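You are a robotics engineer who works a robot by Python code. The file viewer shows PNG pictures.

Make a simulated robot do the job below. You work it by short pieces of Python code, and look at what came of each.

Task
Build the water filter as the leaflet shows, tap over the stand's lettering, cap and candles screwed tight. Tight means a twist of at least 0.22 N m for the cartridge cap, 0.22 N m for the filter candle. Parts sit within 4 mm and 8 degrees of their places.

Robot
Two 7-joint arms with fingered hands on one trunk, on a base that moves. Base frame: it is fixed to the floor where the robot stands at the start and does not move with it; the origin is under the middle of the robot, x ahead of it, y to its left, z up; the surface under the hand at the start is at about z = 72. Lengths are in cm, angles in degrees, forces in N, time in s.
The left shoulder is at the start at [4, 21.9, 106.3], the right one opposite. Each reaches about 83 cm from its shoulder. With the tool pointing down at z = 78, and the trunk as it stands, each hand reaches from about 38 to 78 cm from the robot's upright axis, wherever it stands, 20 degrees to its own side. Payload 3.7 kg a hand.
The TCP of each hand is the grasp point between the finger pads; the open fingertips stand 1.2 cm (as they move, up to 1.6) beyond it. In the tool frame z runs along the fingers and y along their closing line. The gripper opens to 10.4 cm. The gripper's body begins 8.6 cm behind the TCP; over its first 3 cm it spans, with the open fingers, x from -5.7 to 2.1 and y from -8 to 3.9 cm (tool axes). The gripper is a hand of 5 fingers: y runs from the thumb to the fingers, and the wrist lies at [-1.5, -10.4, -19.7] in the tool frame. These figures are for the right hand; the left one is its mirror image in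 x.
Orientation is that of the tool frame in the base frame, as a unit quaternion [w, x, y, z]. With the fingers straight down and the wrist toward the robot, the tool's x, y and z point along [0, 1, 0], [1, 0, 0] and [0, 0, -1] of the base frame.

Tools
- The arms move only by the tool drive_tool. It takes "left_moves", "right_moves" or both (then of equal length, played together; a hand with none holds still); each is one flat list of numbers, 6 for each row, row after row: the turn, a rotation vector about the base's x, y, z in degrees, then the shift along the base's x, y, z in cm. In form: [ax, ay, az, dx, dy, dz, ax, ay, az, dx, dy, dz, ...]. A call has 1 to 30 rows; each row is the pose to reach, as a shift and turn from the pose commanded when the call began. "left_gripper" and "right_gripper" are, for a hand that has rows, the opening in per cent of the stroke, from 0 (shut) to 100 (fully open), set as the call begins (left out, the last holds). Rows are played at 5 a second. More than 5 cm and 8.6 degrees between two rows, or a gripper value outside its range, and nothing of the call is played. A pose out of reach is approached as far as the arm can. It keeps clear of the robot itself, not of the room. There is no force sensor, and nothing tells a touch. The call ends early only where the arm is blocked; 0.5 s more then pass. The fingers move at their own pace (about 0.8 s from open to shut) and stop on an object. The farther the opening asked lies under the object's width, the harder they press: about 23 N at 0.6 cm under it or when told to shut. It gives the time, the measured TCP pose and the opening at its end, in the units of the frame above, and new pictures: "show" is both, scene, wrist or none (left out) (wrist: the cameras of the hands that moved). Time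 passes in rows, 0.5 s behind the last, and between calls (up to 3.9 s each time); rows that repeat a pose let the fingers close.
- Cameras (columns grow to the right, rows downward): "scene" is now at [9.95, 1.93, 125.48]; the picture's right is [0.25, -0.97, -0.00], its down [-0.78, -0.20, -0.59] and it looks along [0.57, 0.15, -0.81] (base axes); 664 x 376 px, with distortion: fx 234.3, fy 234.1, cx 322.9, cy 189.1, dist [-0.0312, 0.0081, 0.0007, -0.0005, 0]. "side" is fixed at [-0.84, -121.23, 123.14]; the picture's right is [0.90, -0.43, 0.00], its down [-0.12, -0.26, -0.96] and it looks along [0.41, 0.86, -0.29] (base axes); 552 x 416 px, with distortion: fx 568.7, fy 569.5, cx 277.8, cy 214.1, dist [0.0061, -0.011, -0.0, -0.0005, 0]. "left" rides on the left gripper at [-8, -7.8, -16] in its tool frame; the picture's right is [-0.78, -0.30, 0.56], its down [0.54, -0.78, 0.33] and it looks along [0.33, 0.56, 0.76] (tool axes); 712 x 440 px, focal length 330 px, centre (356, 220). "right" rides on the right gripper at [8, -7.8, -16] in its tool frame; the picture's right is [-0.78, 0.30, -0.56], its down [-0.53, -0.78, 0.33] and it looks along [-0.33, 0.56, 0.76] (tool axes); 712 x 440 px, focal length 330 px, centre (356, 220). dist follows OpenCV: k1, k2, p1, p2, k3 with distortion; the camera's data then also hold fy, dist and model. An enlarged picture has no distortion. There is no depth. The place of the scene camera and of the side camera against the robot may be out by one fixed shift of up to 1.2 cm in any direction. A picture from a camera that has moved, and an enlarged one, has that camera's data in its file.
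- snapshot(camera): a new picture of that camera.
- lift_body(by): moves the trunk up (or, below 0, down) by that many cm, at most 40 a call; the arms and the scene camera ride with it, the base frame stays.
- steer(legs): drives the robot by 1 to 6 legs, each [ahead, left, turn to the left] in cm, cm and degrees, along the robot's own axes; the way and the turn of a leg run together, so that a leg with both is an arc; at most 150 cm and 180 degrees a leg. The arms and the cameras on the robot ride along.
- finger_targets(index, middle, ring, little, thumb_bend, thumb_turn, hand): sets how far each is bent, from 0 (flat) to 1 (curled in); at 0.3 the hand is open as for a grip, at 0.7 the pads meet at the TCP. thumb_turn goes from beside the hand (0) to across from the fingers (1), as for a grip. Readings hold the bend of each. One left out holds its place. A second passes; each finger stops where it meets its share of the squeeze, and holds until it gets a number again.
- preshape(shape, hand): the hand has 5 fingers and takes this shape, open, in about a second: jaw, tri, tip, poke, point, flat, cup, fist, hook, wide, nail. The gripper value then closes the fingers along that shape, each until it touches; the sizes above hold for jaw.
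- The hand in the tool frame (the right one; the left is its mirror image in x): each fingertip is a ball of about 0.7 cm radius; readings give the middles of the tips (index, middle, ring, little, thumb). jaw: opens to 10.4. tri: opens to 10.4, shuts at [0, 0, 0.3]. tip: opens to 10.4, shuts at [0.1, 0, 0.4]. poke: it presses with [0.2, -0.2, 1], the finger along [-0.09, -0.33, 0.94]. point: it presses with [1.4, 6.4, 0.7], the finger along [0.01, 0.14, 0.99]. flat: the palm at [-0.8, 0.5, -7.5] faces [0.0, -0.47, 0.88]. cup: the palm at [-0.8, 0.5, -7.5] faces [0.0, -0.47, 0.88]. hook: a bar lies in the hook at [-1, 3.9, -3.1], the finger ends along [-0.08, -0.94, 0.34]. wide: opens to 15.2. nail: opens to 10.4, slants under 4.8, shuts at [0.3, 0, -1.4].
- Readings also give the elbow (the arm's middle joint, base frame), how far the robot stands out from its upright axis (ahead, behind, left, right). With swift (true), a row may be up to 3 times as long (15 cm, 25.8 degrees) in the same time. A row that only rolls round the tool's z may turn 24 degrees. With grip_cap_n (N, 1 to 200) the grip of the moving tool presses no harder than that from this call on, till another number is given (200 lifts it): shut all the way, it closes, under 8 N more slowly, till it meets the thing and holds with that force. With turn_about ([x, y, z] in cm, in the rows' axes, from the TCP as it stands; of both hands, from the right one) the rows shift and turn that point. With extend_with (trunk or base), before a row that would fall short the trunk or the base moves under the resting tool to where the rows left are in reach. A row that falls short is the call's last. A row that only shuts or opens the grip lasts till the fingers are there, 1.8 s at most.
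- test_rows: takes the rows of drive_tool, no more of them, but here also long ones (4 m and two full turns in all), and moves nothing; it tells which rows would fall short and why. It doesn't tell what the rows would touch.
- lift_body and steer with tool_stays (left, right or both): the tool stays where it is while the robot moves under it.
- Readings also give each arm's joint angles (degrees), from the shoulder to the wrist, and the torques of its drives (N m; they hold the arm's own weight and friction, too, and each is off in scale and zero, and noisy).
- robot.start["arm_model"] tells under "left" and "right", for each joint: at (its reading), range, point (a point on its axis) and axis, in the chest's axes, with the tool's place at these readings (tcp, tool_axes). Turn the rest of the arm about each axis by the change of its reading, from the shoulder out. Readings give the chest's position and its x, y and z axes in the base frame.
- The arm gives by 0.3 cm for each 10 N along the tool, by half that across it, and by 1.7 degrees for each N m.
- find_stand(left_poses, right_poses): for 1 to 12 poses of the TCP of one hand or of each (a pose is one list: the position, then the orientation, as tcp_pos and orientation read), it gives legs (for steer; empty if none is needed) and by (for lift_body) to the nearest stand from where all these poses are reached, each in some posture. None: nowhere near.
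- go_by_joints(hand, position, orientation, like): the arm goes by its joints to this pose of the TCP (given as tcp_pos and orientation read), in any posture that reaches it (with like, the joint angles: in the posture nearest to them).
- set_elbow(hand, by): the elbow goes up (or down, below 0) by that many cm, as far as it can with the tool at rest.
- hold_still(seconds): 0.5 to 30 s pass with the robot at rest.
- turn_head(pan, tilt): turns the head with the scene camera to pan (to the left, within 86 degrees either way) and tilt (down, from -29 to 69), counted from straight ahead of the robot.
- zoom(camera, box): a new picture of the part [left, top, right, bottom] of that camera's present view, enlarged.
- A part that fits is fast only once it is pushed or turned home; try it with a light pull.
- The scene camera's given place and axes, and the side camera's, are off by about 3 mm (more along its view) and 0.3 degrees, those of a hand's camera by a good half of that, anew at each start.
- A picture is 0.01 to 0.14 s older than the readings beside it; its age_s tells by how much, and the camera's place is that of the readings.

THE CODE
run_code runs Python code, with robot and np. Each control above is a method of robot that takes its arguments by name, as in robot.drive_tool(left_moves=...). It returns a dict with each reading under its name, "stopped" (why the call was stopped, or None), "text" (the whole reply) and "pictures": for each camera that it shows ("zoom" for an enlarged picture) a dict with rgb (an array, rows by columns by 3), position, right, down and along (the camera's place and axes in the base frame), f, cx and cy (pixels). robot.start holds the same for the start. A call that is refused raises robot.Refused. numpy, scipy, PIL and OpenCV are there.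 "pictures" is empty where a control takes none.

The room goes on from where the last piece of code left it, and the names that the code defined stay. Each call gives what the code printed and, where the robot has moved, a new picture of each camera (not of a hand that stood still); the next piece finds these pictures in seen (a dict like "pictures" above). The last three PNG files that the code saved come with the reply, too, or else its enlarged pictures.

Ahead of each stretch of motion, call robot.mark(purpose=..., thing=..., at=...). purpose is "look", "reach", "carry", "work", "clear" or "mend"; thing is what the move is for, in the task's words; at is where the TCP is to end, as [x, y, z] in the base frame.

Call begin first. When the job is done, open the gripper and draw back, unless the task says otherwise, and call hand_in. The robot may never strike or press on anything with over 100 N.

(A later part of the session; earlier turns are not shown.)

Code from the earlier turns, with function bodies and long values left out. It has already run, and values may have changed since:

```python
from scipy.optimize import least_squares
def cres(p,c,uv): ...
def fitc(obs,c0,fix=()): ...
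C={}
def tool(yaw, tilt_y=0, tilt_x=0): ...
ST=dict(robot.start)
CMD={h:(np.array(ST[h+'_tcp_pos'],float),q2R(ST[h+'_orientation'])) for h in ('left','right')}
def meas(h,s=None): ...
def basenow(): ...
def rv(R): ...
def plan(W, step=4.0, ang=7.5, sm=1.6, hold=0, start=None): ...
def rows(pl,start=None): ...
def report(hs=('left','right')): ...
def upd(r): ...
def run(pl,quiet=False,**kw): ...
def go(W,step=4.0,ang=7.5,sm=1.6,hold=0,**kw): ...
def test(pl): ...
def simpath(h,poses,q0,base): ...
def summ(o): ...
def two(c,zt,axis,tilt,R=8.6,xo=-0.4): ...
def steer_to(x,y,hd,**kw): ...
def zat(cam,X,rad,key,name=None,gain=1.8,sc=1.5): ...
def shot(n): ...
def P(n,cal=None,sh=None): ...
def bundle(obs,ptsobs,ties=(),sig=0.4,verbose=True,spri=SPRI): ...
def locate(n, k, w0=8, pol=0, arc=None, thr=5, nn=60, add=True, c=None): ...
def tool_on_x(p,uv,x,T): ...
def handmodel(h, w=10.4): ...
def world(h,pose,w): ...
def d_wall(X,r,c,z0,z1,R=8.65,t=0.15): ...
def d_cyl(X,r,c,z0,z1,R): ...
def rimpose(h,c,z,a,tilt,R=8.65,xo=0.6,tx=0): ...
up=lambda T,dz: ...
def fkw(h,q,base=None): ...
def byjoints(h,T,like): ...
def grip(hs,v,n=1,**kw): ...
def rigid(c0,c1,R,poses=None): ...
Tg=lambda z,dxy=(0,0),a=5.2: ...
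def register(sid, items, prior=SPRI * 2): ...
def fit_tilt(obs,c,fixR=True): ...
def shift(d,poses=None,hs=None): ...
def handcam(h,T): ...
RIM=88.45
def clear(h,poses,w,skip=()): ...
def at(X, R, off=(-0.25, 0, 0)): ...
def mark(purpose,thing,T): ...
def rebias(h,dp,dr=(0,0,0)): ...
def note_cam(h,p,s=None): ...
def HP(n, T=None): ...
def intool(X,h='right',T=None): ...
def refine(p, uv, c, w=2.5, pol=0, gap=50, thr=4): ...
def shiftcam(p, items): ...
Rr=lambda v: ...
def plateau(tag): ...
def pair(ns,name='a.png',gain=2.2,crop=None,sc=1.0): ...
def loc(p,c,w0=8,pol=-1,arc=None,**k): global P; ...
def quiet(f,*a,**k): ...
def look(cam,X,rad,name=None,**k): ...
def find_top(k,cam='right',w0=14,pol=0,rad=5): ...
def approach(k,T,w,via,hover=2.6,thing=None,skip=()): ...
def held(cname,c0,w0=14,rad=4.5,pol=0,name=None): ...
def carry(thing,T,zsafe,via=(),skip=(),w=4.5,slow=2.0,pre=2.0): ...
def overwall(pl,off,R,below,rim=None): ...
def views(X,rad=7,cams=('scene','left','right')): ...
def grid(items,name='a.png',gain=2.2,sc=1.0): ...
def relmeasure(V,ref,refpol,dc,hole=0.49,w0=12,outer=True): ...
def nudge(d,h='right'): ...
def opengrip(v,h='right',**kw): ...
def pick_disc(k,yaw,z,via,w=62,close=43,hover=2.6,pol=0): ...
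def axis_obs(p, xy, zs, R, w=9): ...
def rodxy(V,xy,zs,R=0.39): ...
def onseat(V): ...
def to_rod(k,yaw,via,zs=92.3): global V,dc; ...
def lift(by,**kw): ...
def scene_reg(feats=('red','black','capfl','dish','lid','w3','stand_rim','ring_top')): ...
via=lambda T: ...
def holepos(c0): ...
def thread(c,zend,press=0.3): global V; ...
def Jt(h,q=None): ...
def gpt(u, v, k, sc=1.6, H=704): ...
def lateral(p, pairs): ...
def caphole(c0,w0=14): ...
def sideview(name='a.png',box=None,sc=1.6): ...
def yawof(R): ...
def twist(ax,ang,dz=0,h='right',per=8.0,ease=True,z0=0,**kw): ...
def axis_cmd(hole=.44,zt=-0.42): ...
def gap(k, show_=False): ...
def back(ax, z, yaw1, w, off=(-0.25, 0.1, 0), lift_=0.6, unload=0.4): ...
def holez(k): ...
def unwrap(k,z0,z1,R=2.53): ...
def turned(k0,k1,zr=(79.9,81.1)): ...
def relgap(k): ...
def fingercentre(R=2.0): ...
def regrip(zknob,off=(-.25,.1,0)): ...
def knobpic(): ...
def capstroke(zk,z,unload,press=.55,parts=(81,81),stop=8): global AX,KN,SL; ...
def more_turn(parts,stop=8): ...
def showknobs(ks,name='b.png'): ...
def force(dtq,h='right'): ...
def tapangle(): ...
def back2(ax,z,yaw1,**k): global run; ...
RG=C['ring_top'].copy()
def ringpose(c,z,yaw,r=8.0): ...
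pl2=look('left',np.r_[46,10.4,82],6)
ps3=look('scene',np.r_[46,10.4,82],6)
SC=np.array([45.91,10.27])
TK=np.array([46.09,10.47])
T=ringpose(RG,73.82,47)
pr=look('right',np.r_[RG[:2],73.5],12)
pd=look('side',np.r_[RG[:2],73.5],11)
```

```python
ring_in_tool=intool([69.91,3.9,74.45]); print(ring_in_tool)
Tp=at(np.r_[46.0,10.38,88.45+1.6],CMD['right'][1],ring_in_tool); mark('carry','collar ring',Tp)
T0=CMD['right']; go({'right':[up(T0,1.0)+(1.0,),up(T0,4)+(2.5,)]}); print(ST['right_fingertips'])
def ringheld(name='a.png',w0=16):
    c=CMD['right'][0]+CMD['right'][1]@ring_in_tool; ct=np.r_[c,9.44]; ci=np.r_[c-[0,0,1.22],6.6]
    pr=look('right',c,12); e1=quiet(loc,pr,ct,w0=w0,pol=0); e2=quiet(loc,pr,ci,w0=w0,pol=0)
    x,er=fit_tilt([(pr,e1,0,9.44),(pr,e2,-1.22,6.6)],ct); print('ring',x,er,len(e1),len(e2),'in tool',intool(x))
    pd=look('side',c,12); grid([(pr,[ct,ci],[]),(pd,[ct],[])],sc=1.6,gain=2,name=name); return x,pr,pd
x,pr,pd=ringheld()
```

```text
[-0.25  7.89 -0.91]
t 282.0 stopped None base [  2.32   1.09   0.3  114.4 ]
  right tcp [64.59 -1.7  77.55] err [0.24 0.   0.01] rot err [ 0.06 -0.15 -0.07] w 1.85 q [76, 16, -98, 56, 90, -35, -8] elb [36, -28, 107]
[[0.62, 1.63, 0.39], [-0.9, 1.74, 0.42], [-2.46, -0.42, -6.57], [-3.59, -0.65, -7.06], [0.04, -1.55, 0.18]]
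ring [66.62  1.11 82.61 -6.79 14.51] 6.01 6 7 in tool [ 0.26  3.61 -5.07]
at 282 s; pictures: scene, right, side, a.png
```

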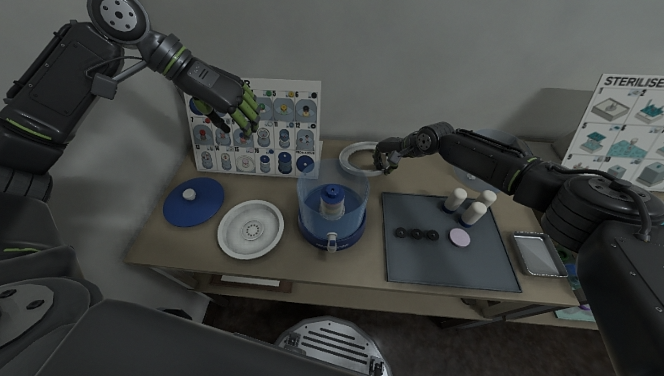

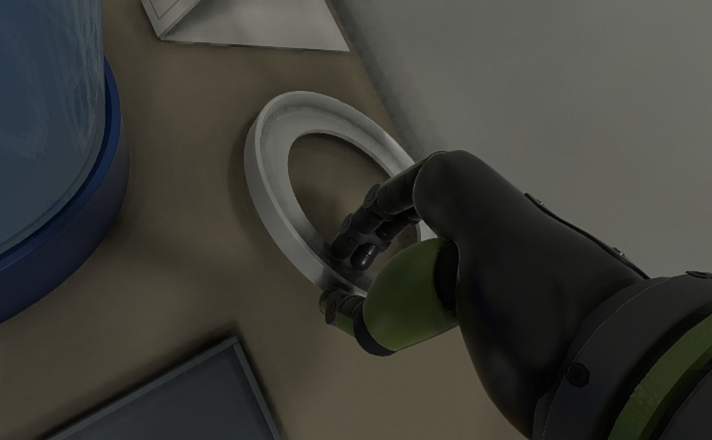

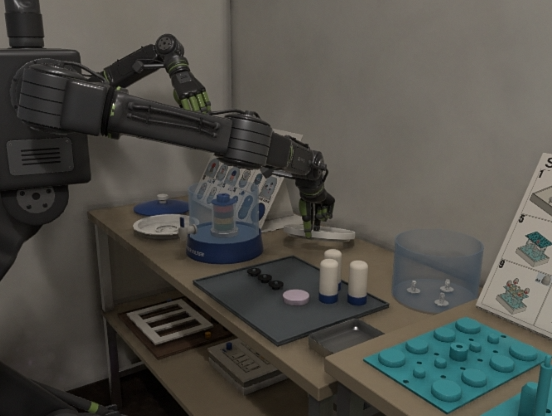

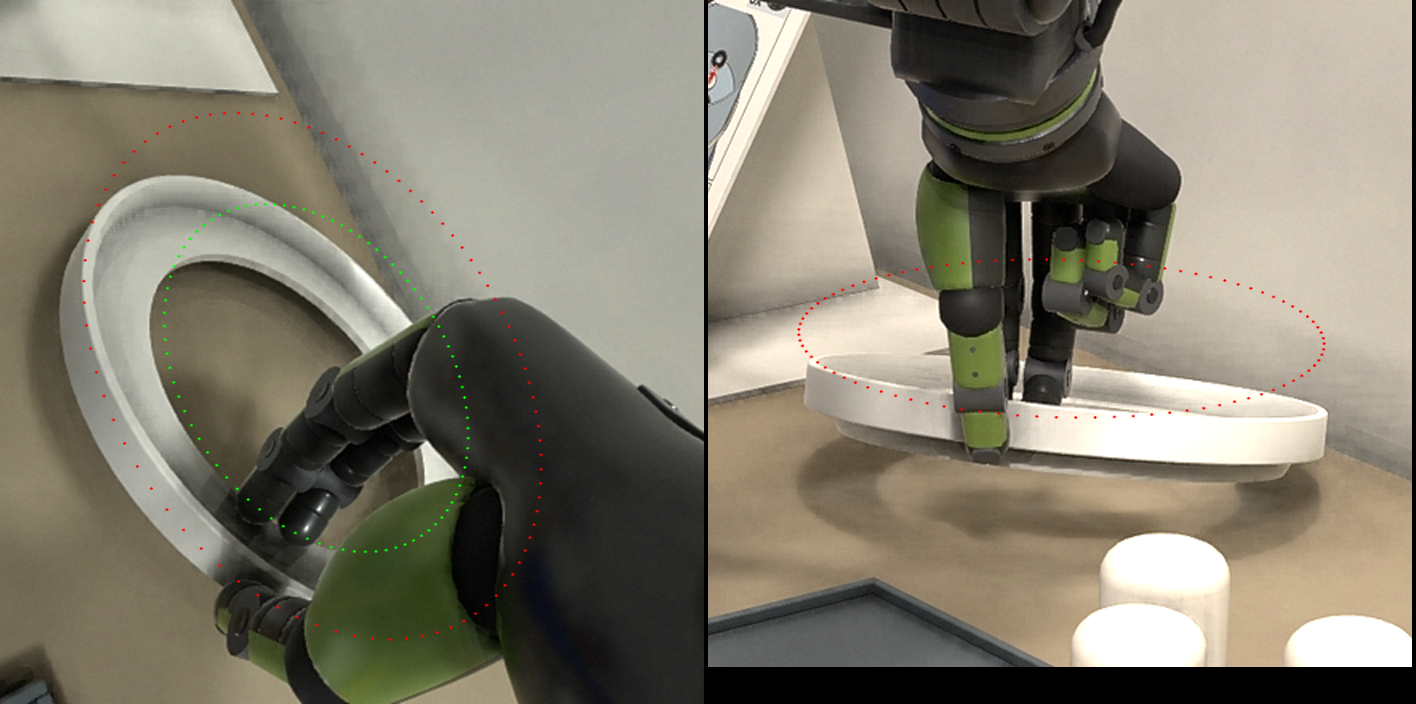

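```python
def local(p,o,R):
    q=dict(p); q['position']=R.T@(p['position']-o)
    for a in ('right','down','along'): q[a]=R.T@p[a]
    return q
def tiltfit(ps,o,R,circs,w0s=(12,3),pol=0):
    # ps: pictures; circs: [(dz,r)] in the part's frame (origin o, axes R)
    for w0 in w0s:
        obs=[]
        for p in ps:
            for dz,r in circs:
                e=quiet(loc,local(p,o,R),np.array([0,0,dz,r]),w0=w0,pol=pol)
                if len(e)>7: obs.append((p,e,dz,r))
        v0=np.r_[o,rv(R)[:2]]
        def f(v): 
            Rr_=Rr([v[3],v[4],0]); return np.concatenate([cres(local(p,v[:3],Rr_),np.array([0,0,dz,r]),e) for p,e,dz,r in obs])
        s=least_squares(f,v0,loss='soft_l1',f_scale=.7); o=s.x[:3]; R=Rr([s.x[3],s.x[4],0])
    print('  fit',o,'tilt',s.x[3:],'n',[len(x[1]) for x in obs],'rms',round(float(np.sqrt(np.mean(s.fun**2))),2)); return o,R
Rh=CMD['right'][1]; Rt=Rr(Rh[:,0]*11); print(Rt@Rh[:,1])
g=CMD['right'][0]+np.array([0,0,-.4]); o=g+Rt@(Rh[:,1]*7.89+np.array([0,0,1.3]))
RINGC=[(0,9.44),(-1.22,6.6)]
o,Rt=tiltfit([pr],o,Rt,RINGC,w0s=(20,6,2))
th=np.linspace(0,6.283,72); L=o+np.c_[8.3*np.cos(th),8.3*np.sin(th),np.full(72,-2.12)]@Rt.T; print('lowest lip',L[:,2].min(),'tilt',np.linalg.norm(rv(Rt)))
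grid([(local(pr,o,Rt),[[0,0,0,9.44],[0,0,-1.22,6.6]],[]),(local(pd,o,Rt),[[0,0,0,9.44],[0,0,-2.12,8.3]],[])],sc=1.6,gain=2)
print('tips in ring frame',[(Rt.T@(CMD['right'][0]+Rh@np.array(t)-o)).round(2) for t in np.array(ST['right_fingertips'])[[0,1,4]]],[np.linalg.norm((Rt.T@(CMD['right'][0]+Rh@np.array(t)-o))[:2]).round(2) for t in np.array(ST['right_fingertips'])[[0,1,4]]])
z=look('right',CMD['right'][0],3.5,name='b.png',gain=3,sc=1.6)
```

```text
[ 0.67  0.72 -0.19]
  fit [68.27  2.57 77.66] tilt [-7.65  9.76] n [19, 17] rms 0.4
lowest lip 73.8137507575846 tilt 12.398201236544175
tips in ring frame [array([-3.1 , -2.53, -1.41]), array([-1.91, -3.48, -1.36]), array([-4.82, -5.23, -1.86])] [np.float64(4.0), np.float64(3.97), np.float64(7.11)]
at 282 s; pictures: a.png, b.png
```

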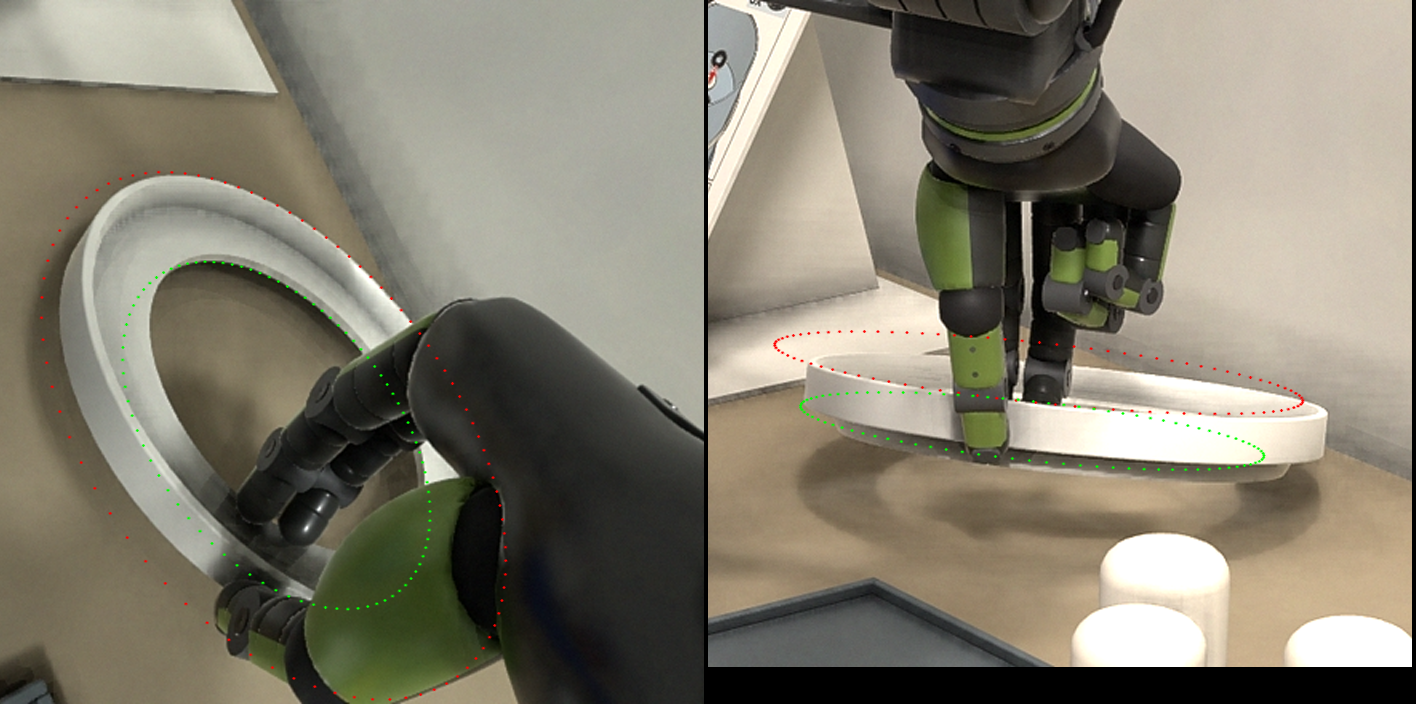

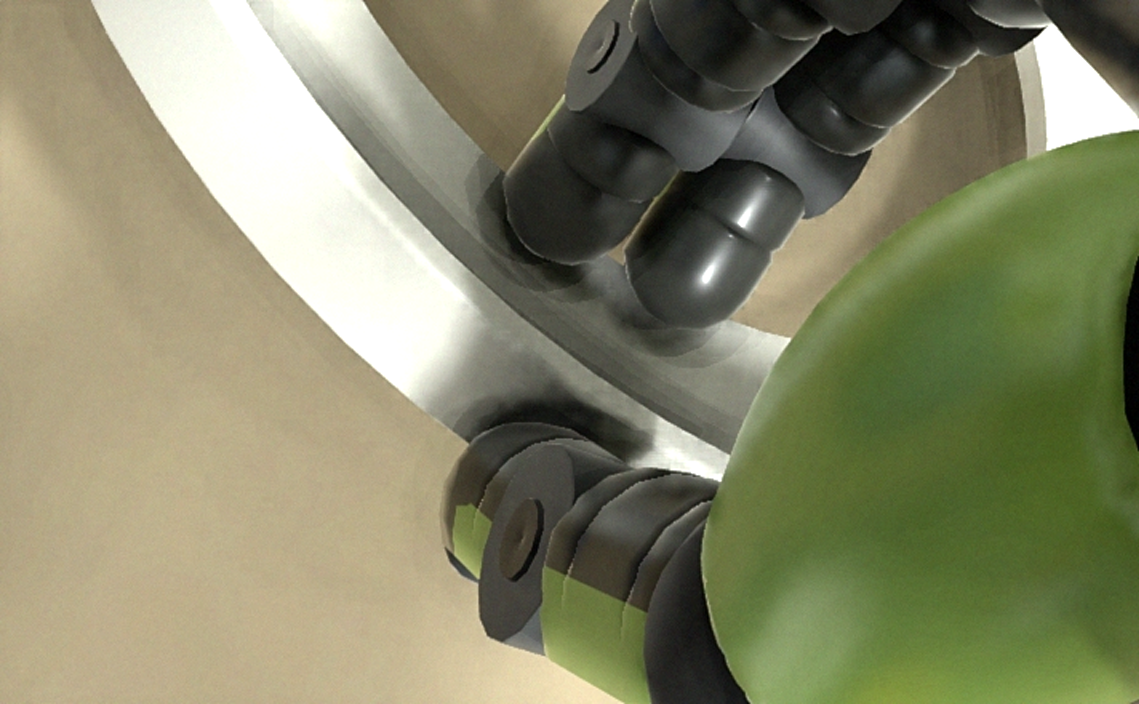

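```python
g1=lambda L:(np.array(L,float)+[217,0])/1.6
g2=lambda L:(np.array(L,float)+[89-708,0])/1.6
obs=[(pr,g1([(172,176),(130,186),(95,218),(82,260),(230,187),(300,226),(360,275),(405,318)]),0,9.44),(pr,g1([(222,255),(180,263),(156,290),(150,335),(160,390),(190,448),(230,495),(280,275),(330,312),(370,353)]),-1.22,6.6),
     (pd,g2([(806,364),(850,354),(1326,413),(1290,399),(1200,382),(1100,367)]),0,9.44)]
x,er=fit_tilt(obs[:2],[70,3.9,76.5]); print(x,er); x2,er=fit_tilt(obs,[70,3.9,76.5]); print(x2,er)
o=x[:3]; Rt=Rr([x[3],x[4],0]); o,Rt=tiltfit([pr],o,Rt,RINGC,w0s=(1,))
L=o+np.c_[8.3*np.cos(th),8.3*np.sin(th),np.full(72,-2.12)]@Rt.T; print('lowest lip',L[:,2].min(),'tilt',np.linalg.norm(rv(Rt)))
grid([(local(pr,o,Rt),[[0,0,0,9.44],[0,0,-1.22,6.6]],[]),(local(pd,o,Rt),[[0,0,0,9.44],[0,0,-2.12,8.3]],[])],sc=1.6,gain=2)
for t in np.array(ST['right_fingertips'])[[0,1,4]]:
    v=Rt.T@(CMD['right'][0]+Rh@t-o); print(v,np.linalg.norm(v[:2]))
```

```text
[70.09  3.91 76.2  -9.58 10.85] 0.99
[ 69.9    3.68  76.58 -10.11  10.73] 1.36
  fit [70.25  4.07 76.17] tilt [-9.92 10.22] n [25, 30] rms 0.38
lowest lip 72.07448174541172 tilt 14.24306814528953
[-5.27 -4.18 -0.69] 6.724747183966801
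[-4.08 -5.14 -0.67] 6.558595084003149
[-6.98 -6.87 -1.26] 9.793704547543374
at 282 s; pictures: a.png
```

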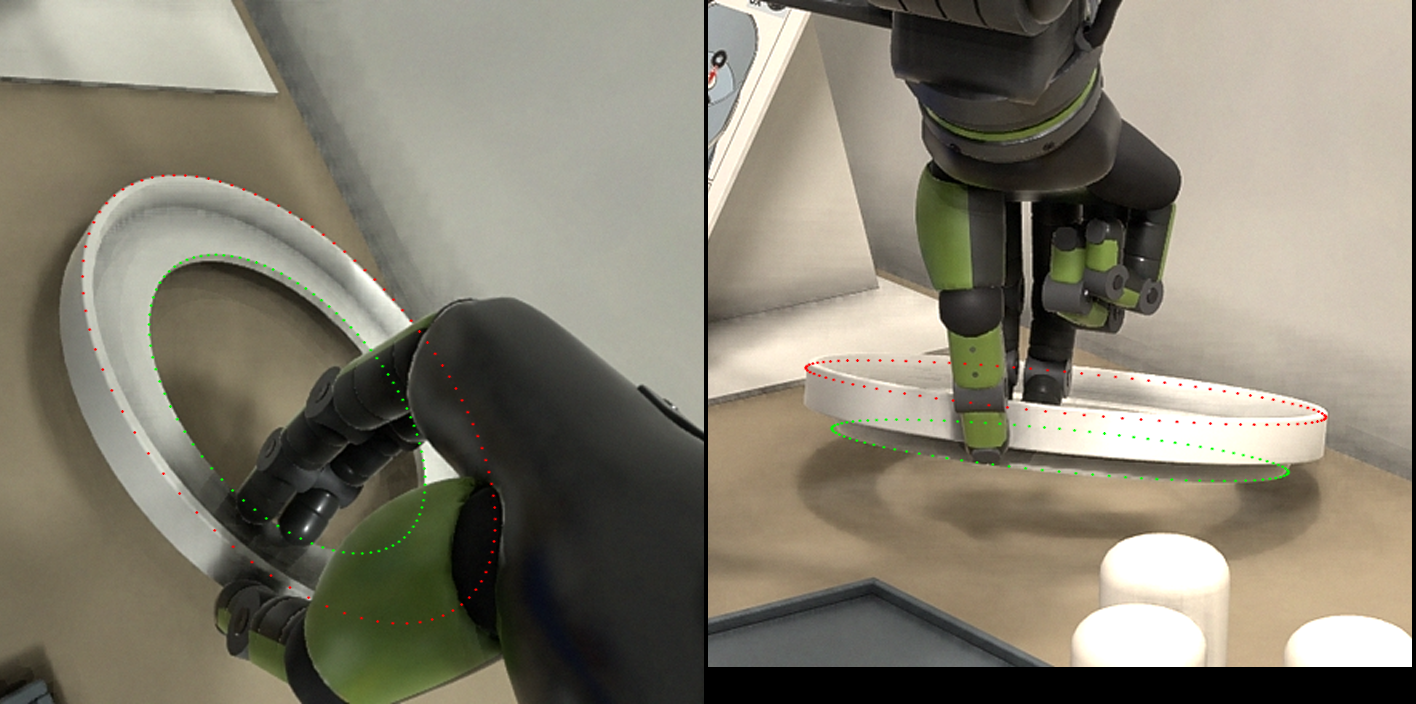

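```python
def wallpose(c,zf,yaw,tx,rf=8.55):
    R=tool(yaw,0,tx); u=tool(yaw)[:,1]; return at(np.r_[c[:2],zf]-rf*u,R,(0,.72,.42))
T=wallpose([70.0,3.9],73.95,47,-18); print(T[0],T[1][:,1],T[1][:,2],clear('right',[T],2.3,skip=('ring_top',)))
Tq=wallpose([46.0,10.4],73.95+15.6,47,-18); print(summ(simpath('right',plan({'right':[T,up(T,18),up(Tq,2),Tq]})['right'],ST['right_joint angles'],basenow())))
mark('mend','collar ring',T); T0=CMD['right']
go({'right':[up(T0,-2.4)+(2.0,),up(T0,-3.55)+(0.8,)]}); print(ST['right_fingertips'])
c=np.r_[70.0,3.9,74.46]; pr=look('right',c,12); pd=look('side',c,12); o,Rt=tiltfit([pr],c,np.eye(3),RINGC,w0s=(12,2))
grid([(local(pr,o,Rt),[[0,0,0,9.44],[0,0,-1.22,6.6]],[]),(pd,[C['ring_top']],[])],sc=1.6,gain=2)
```

```text
[63.61 -2.95 74.13] [0.65 0.7  0.31] [ 0.21  0.23 -0.95] {}
err 0.00 margin 10 elbow 57..133 v -42..-34 z>97
t 283.2 stopped None base [  2.27   1.08   0.3  114.4 ]
  right tcp [64.54 -1.77 74.13] err [ 0.19 -0.07  0.14] rot err [ 0.66 -0.51 -0.18] w 1.84 q [71, 14, -96, 51, 91, -33, -13] elb [36, -26, 104]
[[0.74, 1.41, 0.25], [-0.83, 1.54, 0.28], [-2.46, -0.42, -6.57], [-3.59, -0.65, -7.06], [-0.03, -1.97, 0.3]]
  fit [76.77 10.22 63.45] tilt [ 20.2  -11.24] n [9, 21] rms 0.43
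at 283 s; pictures: scene, right, side, a.png
```

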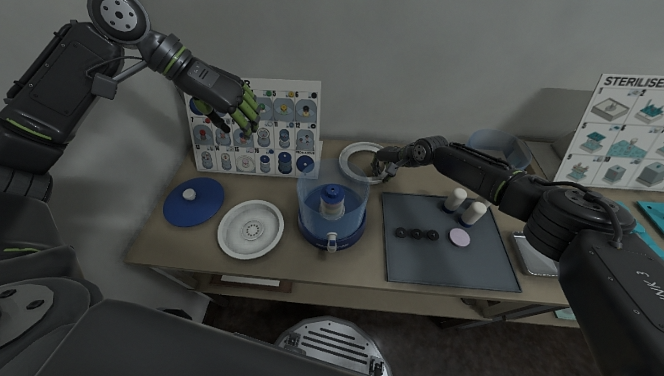

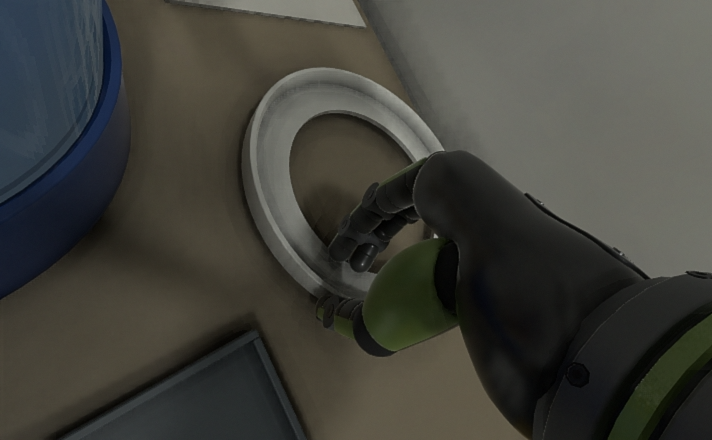

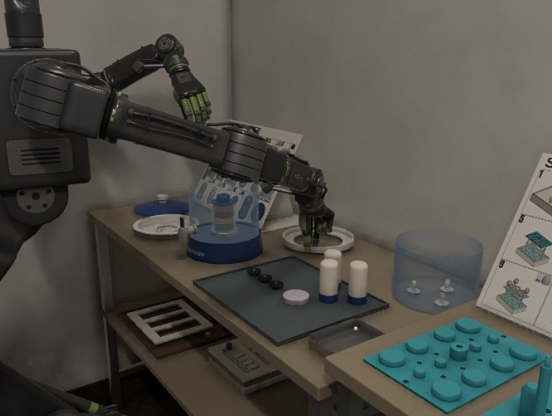

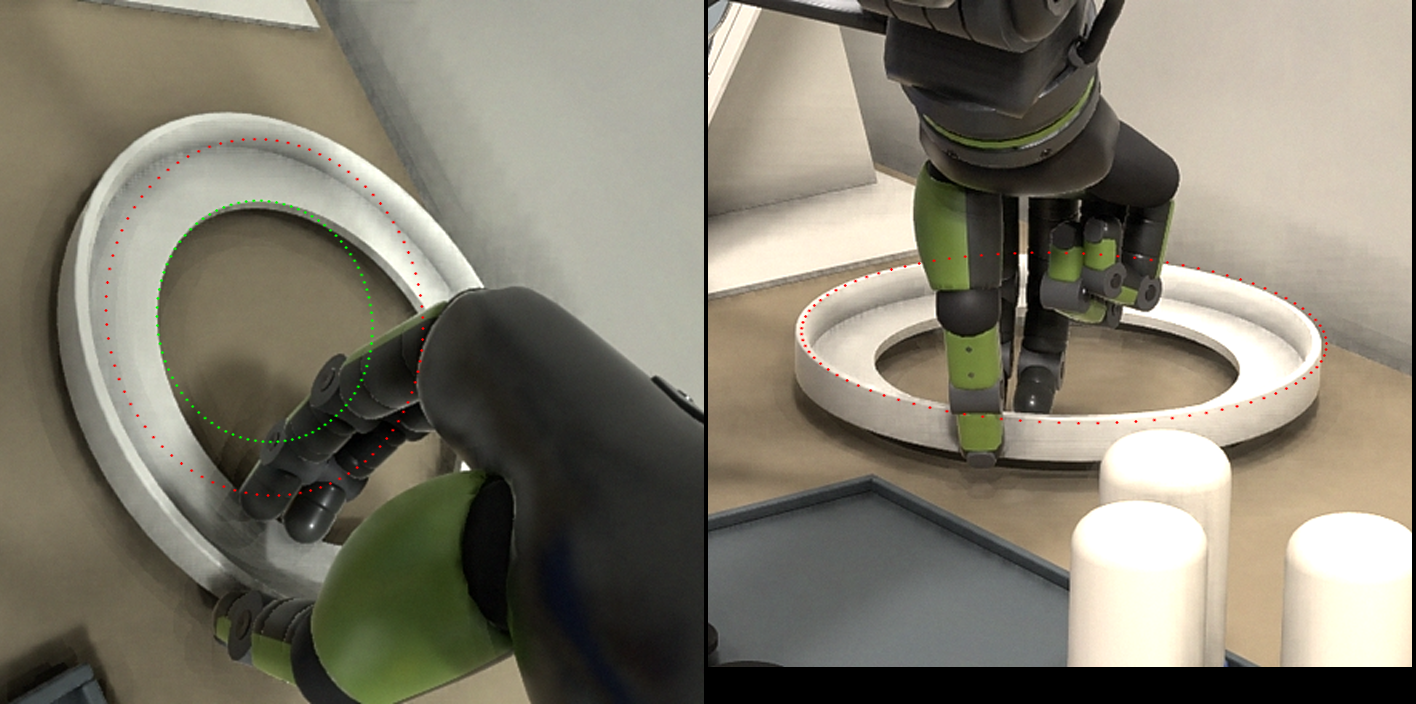

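```python
T0=CMD['right']; T=wallpose([69.9,3.85],73.97,47,-18)
run({'right':[up(T0,.25)]},right_gripper=30,quiet=True)
go({'right':[up(T,.5)+(1.0,)]},sm=1.2); print(ST['right_fingertips'])
c=np.r_[69.9,3.85,74.46]; pr=look('right',c,12); pd=look('side',c,12); ps=look('scene',c,12)
for p in (pr,ps):
  for nm in ('ring_top','ring_in'):
    c0=C[nm].copy(); c0[:2]=c[:2]; e=quiet(loc,p,c0,w0=10,pol=0); print(nm,fitc([(p,e)],c0,fix=(2,3)),len(e))
grid([(pr,[np.r_[c,9.44],np.r_[c[:2],73.21,6.6]],[]),(pd,[np.r_[c,9.44]],[])],sc=1.6,gain=2)
```

```text
t 286.6 stopped None base [  2.12   0.97   0.3  114.33]
  right tcp [63.85 -2.94 74.66] err [0.34 0.06 0.01] rot err [-0.04 -0.29 -0.19] w 3.12 q [66, 26, -95, 65, 88, -12, -14] elb [33, -33, 102]
[[0.92, 2.31, 0.46], [-0.89, 2.17, 0.42], [-2.46, -0.66, -5.49], [-3.67, -0.86, -6.1], [0.0, -2.44, 0.27]]
ring_top (array([69.61,  3.81, 74.46,  9.44]), 0.86) 36
ring_in (array([69.69,  3.9 , 73.21,  6.6 ]), 0.32) 45
ring_top (array([69.89,  4.02, 74.46,  9.44]), 0.26) 48
ring_in (array([69.98,  4.04, 73.21,  6.6 ]), 0.26) 49
at 287 s; pictures: scene, right, side, a.png
```

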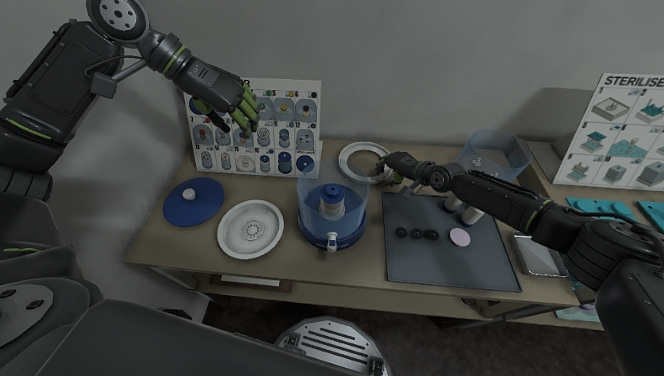

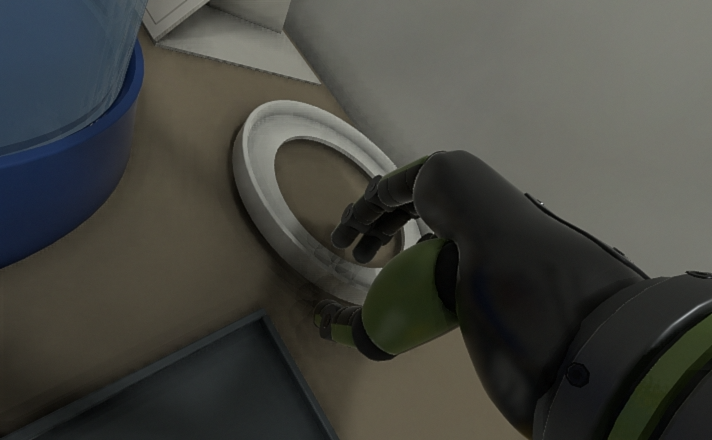

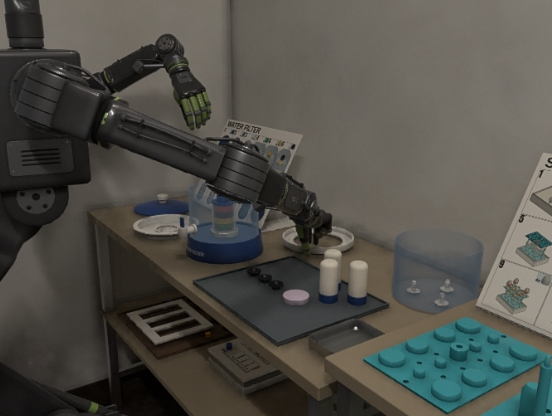

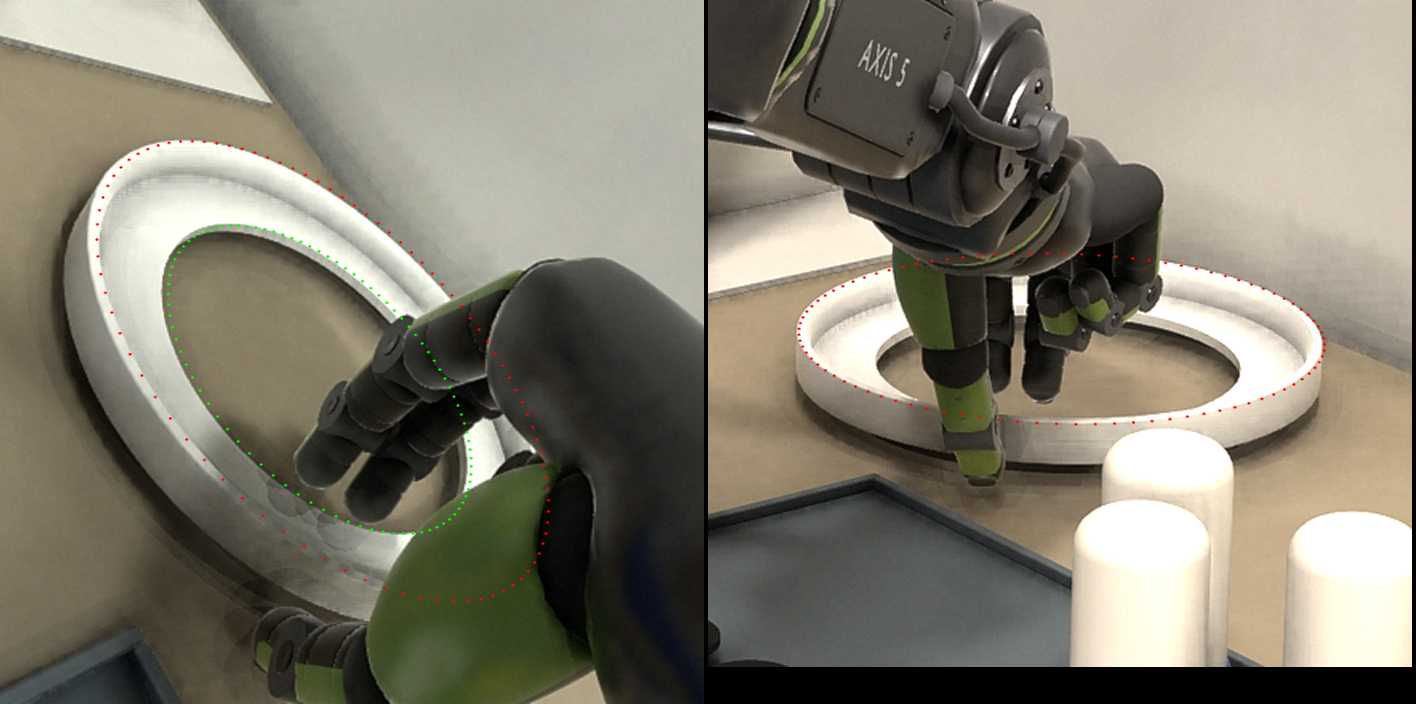

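```python
rebias('right',(.3,.1,0)); RG=np.array([69.95,4.0])
T=wallpose(RG,73.95,47,-18); mark('reach','collar ring',T)
run({'right':[T]},right_gripper=21,quiet=True); grip(['right'],0)
c=np.r_[RG,74.46]; pr=look('right',c,12)
for nm in ('ring_top','ring_in'):
    c0=C[nm].copy(); c0[:2]=c[:2]; e=quiet(loc,pr,c0,w0=10,pol=0); cf,er=fitc([(pr,e)],c0,fix=(2,3)); print(nm,cf,er,len(e))
for t in np.array(ST['right_fingertips'])[[0,1,4]]:
    v=CMD['right'][0]+CMD['right'][1]@t-np.r_[cf[:2],0]; print(v[2],np.linalg.norm(v[:2]))
pz=look('right',CMD['right'][0],3.5); pd=look('side',CMD['right'][0],5); grid([(pz,[],[]),(pd,[],[])],sc=1.6,gain=2.4)
```

```text
t 288.6 stopped None base [  2.13   0.97   0.3  114.32]
  right tcp [63.52 -2.91 74.21] err [-0.04 -0.06  0.08] rot err [-0.14 -0.23 -0.3 ] w 0.11 q [66, 26, -96, 65, 87, -12, -13] elb [33, -33, 102]
  tips [[0.9, 0.6, 0.34], [-0.82, 0.72, 0.37], [-2.47, -0.72, -5.8], [-3.64, -0.88, -6.26], [0.0, -0.71, 0.18]]
ring_top [69.77  3.84 74.46  9.44] 0.41 29
ring_in [69.85  3.92 73.21  6.6 ] 0.38 36
73.98900248197863 8.608558654993923
73.99755282581476 8.481696763557268
73.73635926195468 9.858774925750195
at 289 s; pictures: scene, right, side, a.png
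```

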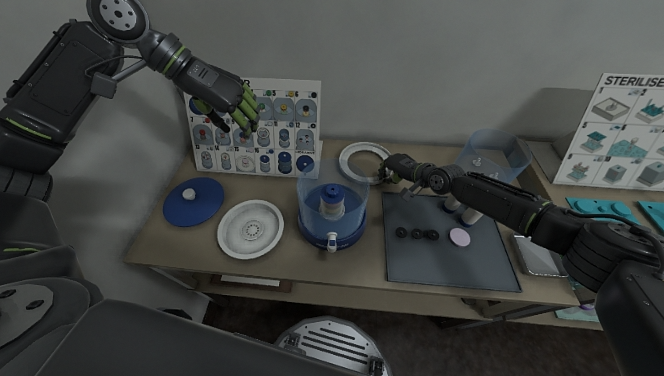

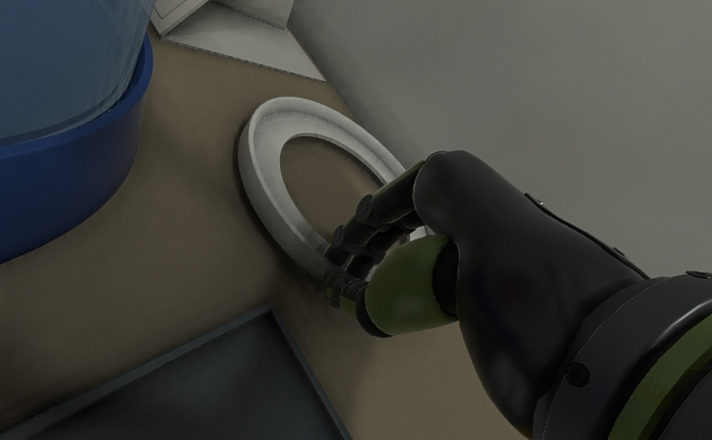

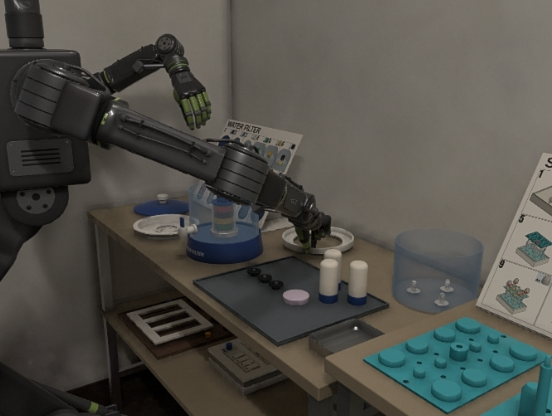

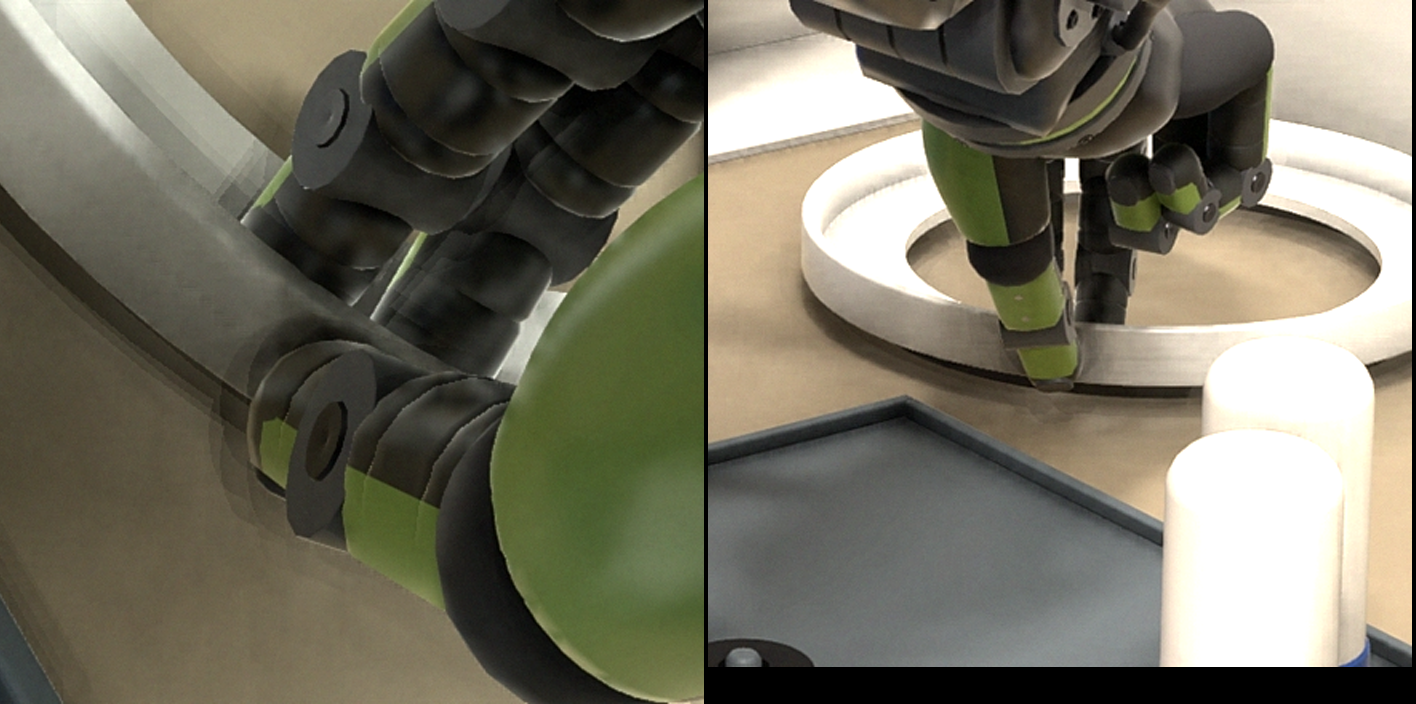

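```python
ring_in_tool=intool([69.83,3.9,74.46]); Rring=CMD['right'][1].T.copy()
Tp=at(np.r_[46.0,10.38,88.45+1.6],CMD['right'][1],ring_in_tool); mark('carry','collar ring',Tp)
T0=CMD['right']; go({'right':[up(T0,1.0)+(1.0,),up(T0,3)+(2.0,)]}); print(ST['right_fingertips'])
c=CMD['right'][0]+CMD['right'][1]@ring_in_tool; pr=look('right',c,12); pd=look('side',c,12)
grid([(pr,[np.r_[c,9.44],np.r_[c-[0,0,1.22],6.6]],[]),(pd,[np.r_[c,9.44]],[])],sc=1.6,gain=2)
```

```text
t 289.9 stopped None base [  2.22   0.95   0.3  114.39]
  right tcp [63.61 -2.74 77.26] err [0.05 0.11 0.13] rot err [-0.23 -0.09 -0.14] w 0.04 q [70, 28, -97, 70, 79, -13, -2] elb [34, -34, 104]
[[0.54, 0.76, 0.32], [-0.74, 0.54, 0.34], [-2.54, -0.65, -6.55], [-3.71, -0.66, -7.0], [0.12, -0.57, 0.22]]
at 290 s; pictures: scene, right, side, a.png
```

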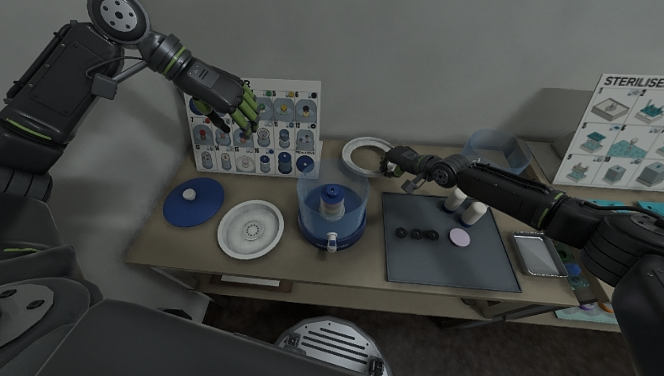

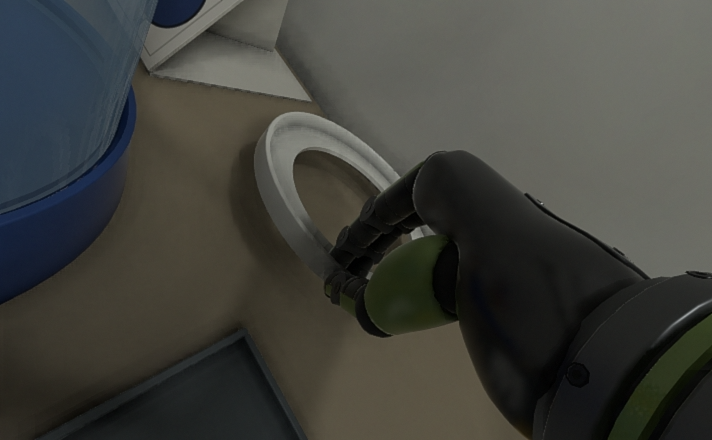

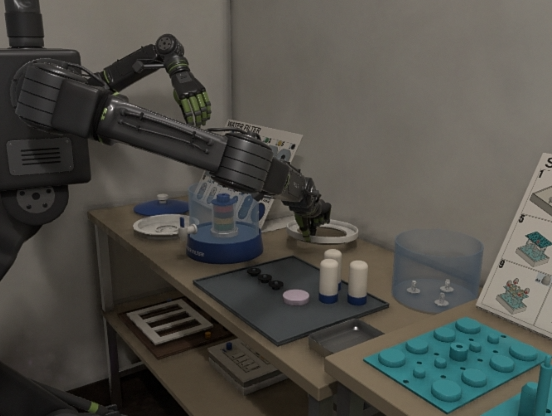

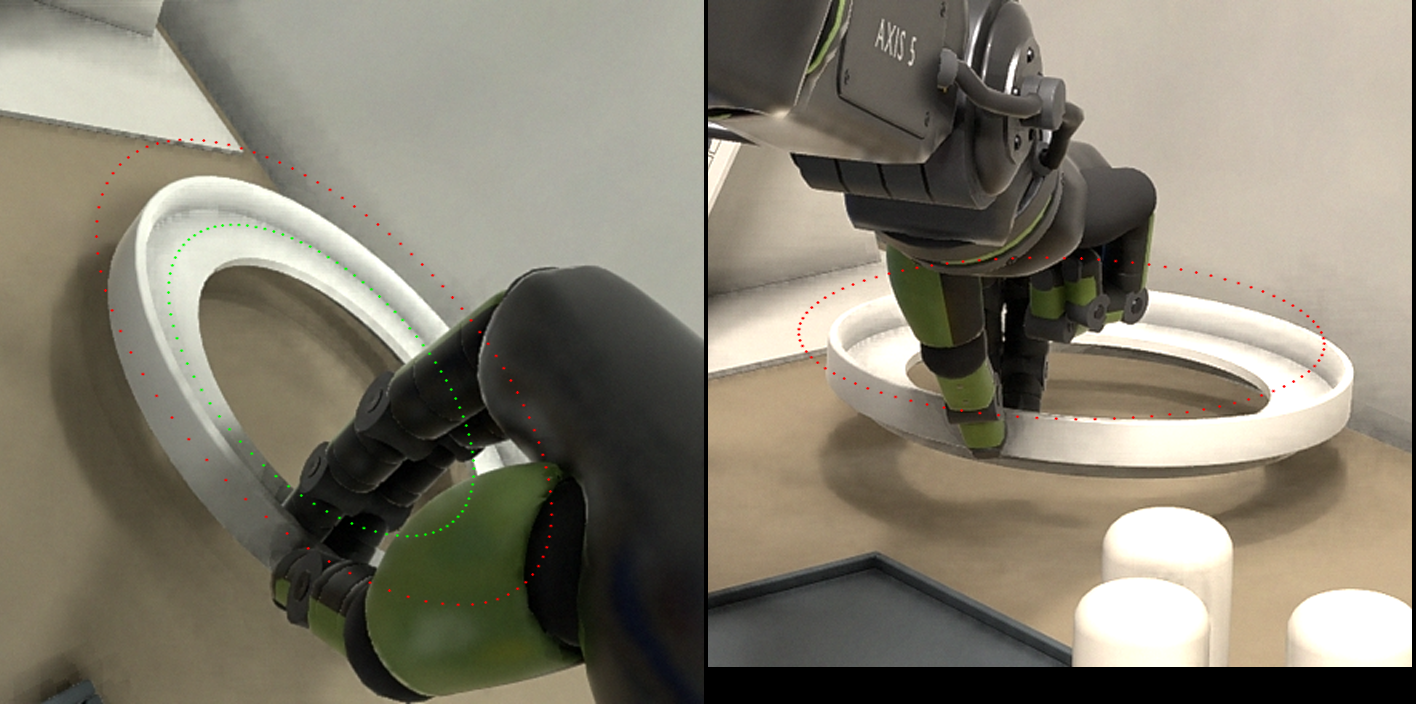

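```python
obs=[(pr,g1([(205,177),(165,186),(143,215),(135,245),(140,300),(250,189),(320,226),(390,283),(440,328)]),0,9.44),(pr,g1([(250,256),(213,268),(199,310),(205,360),(228,420),(300,266),(360,306),(405,352)]),-1.22,6.6),
     (pd,g2([(828,345),(850,310),(1352,377),(1320,338),(1250,313),(1170,295)]),0,9.44)]
x,er=fit_tilt(obs[:2],[70.5,3.2,76.8]); print(x,er); x2,er=fit_tilt(obs,[70.5,3.2,76.8]); print(x2,er)
o=x[:3]; Rt=Rr([x[3],x[4],0]); o,Rt=tiltfit([pr],o,Rt,RINGC,w0s=(1,))
L=o+np.c_[8.3*np.cos(th),8.3*np.sin(th),np.full(72,-2.12)]@Rt.T; print('lowest lip',L[:,2].min(),'tilt',np.linalg.norm(rv(Rt)))
grid([(local(pr,o,Rt),[[0,0,0,9.44],[0,0,-1.22,6.6]],[]),(local(pd,o,Rt),[[0,0,0,9.44],[0,0,-2.12,8.3]],[])],sc=1.6,gain=2)
for t in np.array(ST['right_fingertips'])[[0,1,4]]:
    v=Rt.T@(CMD['right'][0]+CMD['right'][1]@t-o); print(v,np.linalg.norm(v[:2]))
```

```text
[71.36  3.71 76.18 -0.57  3.82] 2.29
[70.34  2.64 77.15 -1.84  4.19] 2.51
  fit [70.84  3.12 76.81] tilt [-1.41  3.67] n [21, 23] rms 0.85
lowest lip 74.12830540523088 tilt 3.9351041562149622
[-7.11 -5.   -0.33] 8.692011984676746
[-6.31 -6.02 -0.4 ] 8.718868276248738
[-7.66 -6.22 -0.72] 9.873923298770299
at 290 s; pictures: a.png
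```

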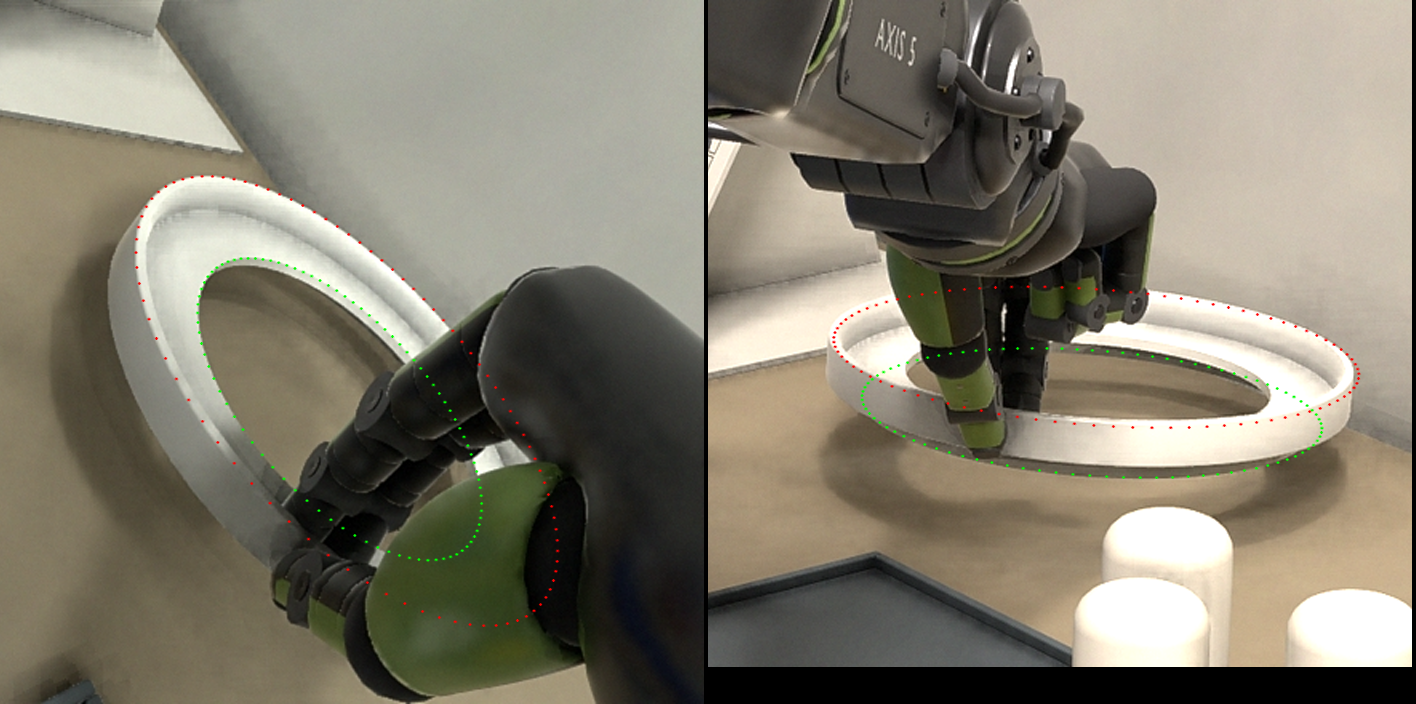

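```python
o=np.array([70.68,2.98,76.9]); Rt=Rr([-1.7,4.0,0]); ring_in_tool=intool(o); Rring=CMD['right'][1].T@Rt
def ringT(c): return at(c,Rt.T@Rh0,ring_in_tool)
Rh0=CMD['right'][1].copy()
Tp=ringT([46.02,10.40,88.45+1.6]); mark('carry','collar ring',Tp)
pl=plan({'right':[ringT([70.3,3.0,84]),ringT([65,4.6,93]),ringT([50,9.2,93.5]),up(Tp,1.6)+(1.8,)]},step=2.8,sm=2.5)
print(len(pl['right']),summ(simpath('right',pl['right'],ST['right_joint angles'],basenow())),clear('right',pl['right'],.5,skip=('ring_top',)))
for p_,R_ in pl['right']:
    c=p_+R_@ring_in_tool
    print(c.round(1),round(np.linalg.norm(c[:2]-TK)-18.3,1),end=' | ')
run(pl); print(ST['right_fingertips'])
c=CMD['right'][0]+CMD['right'][1]@ring_in_tool; pr=look('right',c,12); pd=look('side',c,12); ps=look('scene',c,12); pl_=look('left',c,12)
cc=[np.r_[c,9.44],np.r_[c-[0,0,1.22],6.6],np.r_[TK,RIM,8.8]]
grid([(pr,cc,[]),(pd,cc,[])],sc=1.6,gain=2); grid([(ps,cc,[]),(pl_,cc,[])],sc=1.6,gain=2,name='b.png')
```

```text
17 err 0.00 margin 7 elbow 70..136 v -43..-39 z>96 {'tank': np.float64(1.76)}
[70.6  3.  77.6] 7.4 | [70.6  3.  79.4] 7.3 | [70.3  3.  82.1] 7.0 | [69.6  3.2 84.8] 6.3 | [68.4  3.6 87.3] 5.0 | [67.   4.  89.6] 3.6 | [65.4  4.5 91.6] 2.0 | [63.4  5.1 92.8] -0.2 | [60.9  5.8 93.1] -2.8 | [58.3  6.7 93.2] -5.5 | [55.7  7.5 93.3] -8.2 | [53.1  8.3 93.4] -11.0 | [50.7  9.  93.3] -13.4 | [48.8  9.6 92.9] -15.5 | [47.3 10.  92.2] -17.0 | [46.4 10.3 91.8] -18.0 | [46.  10.4 91.6] -18.2 | t 293.7 stopped None base [  2.21   1.13   0.3  114.41]
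  right tcp [38.84  4.38 91.22] err [-0.07 -0.19  0.01] rot err [ 0.22  0.09 -0.28] w 0.0 q [59, 35, -81, 137, 18, -65, 56] elb [29, -38, 101]
[[0.8, 0.6, 0.45], [-0.98, 0.79, 0.42], [-2.45, -0.36, -6.51], [-3.65, -0.47, -7.12], [-0.28, -0.61, 0.17]]
at 294 s; pictures: scene, right, side, a.png, b.png
```

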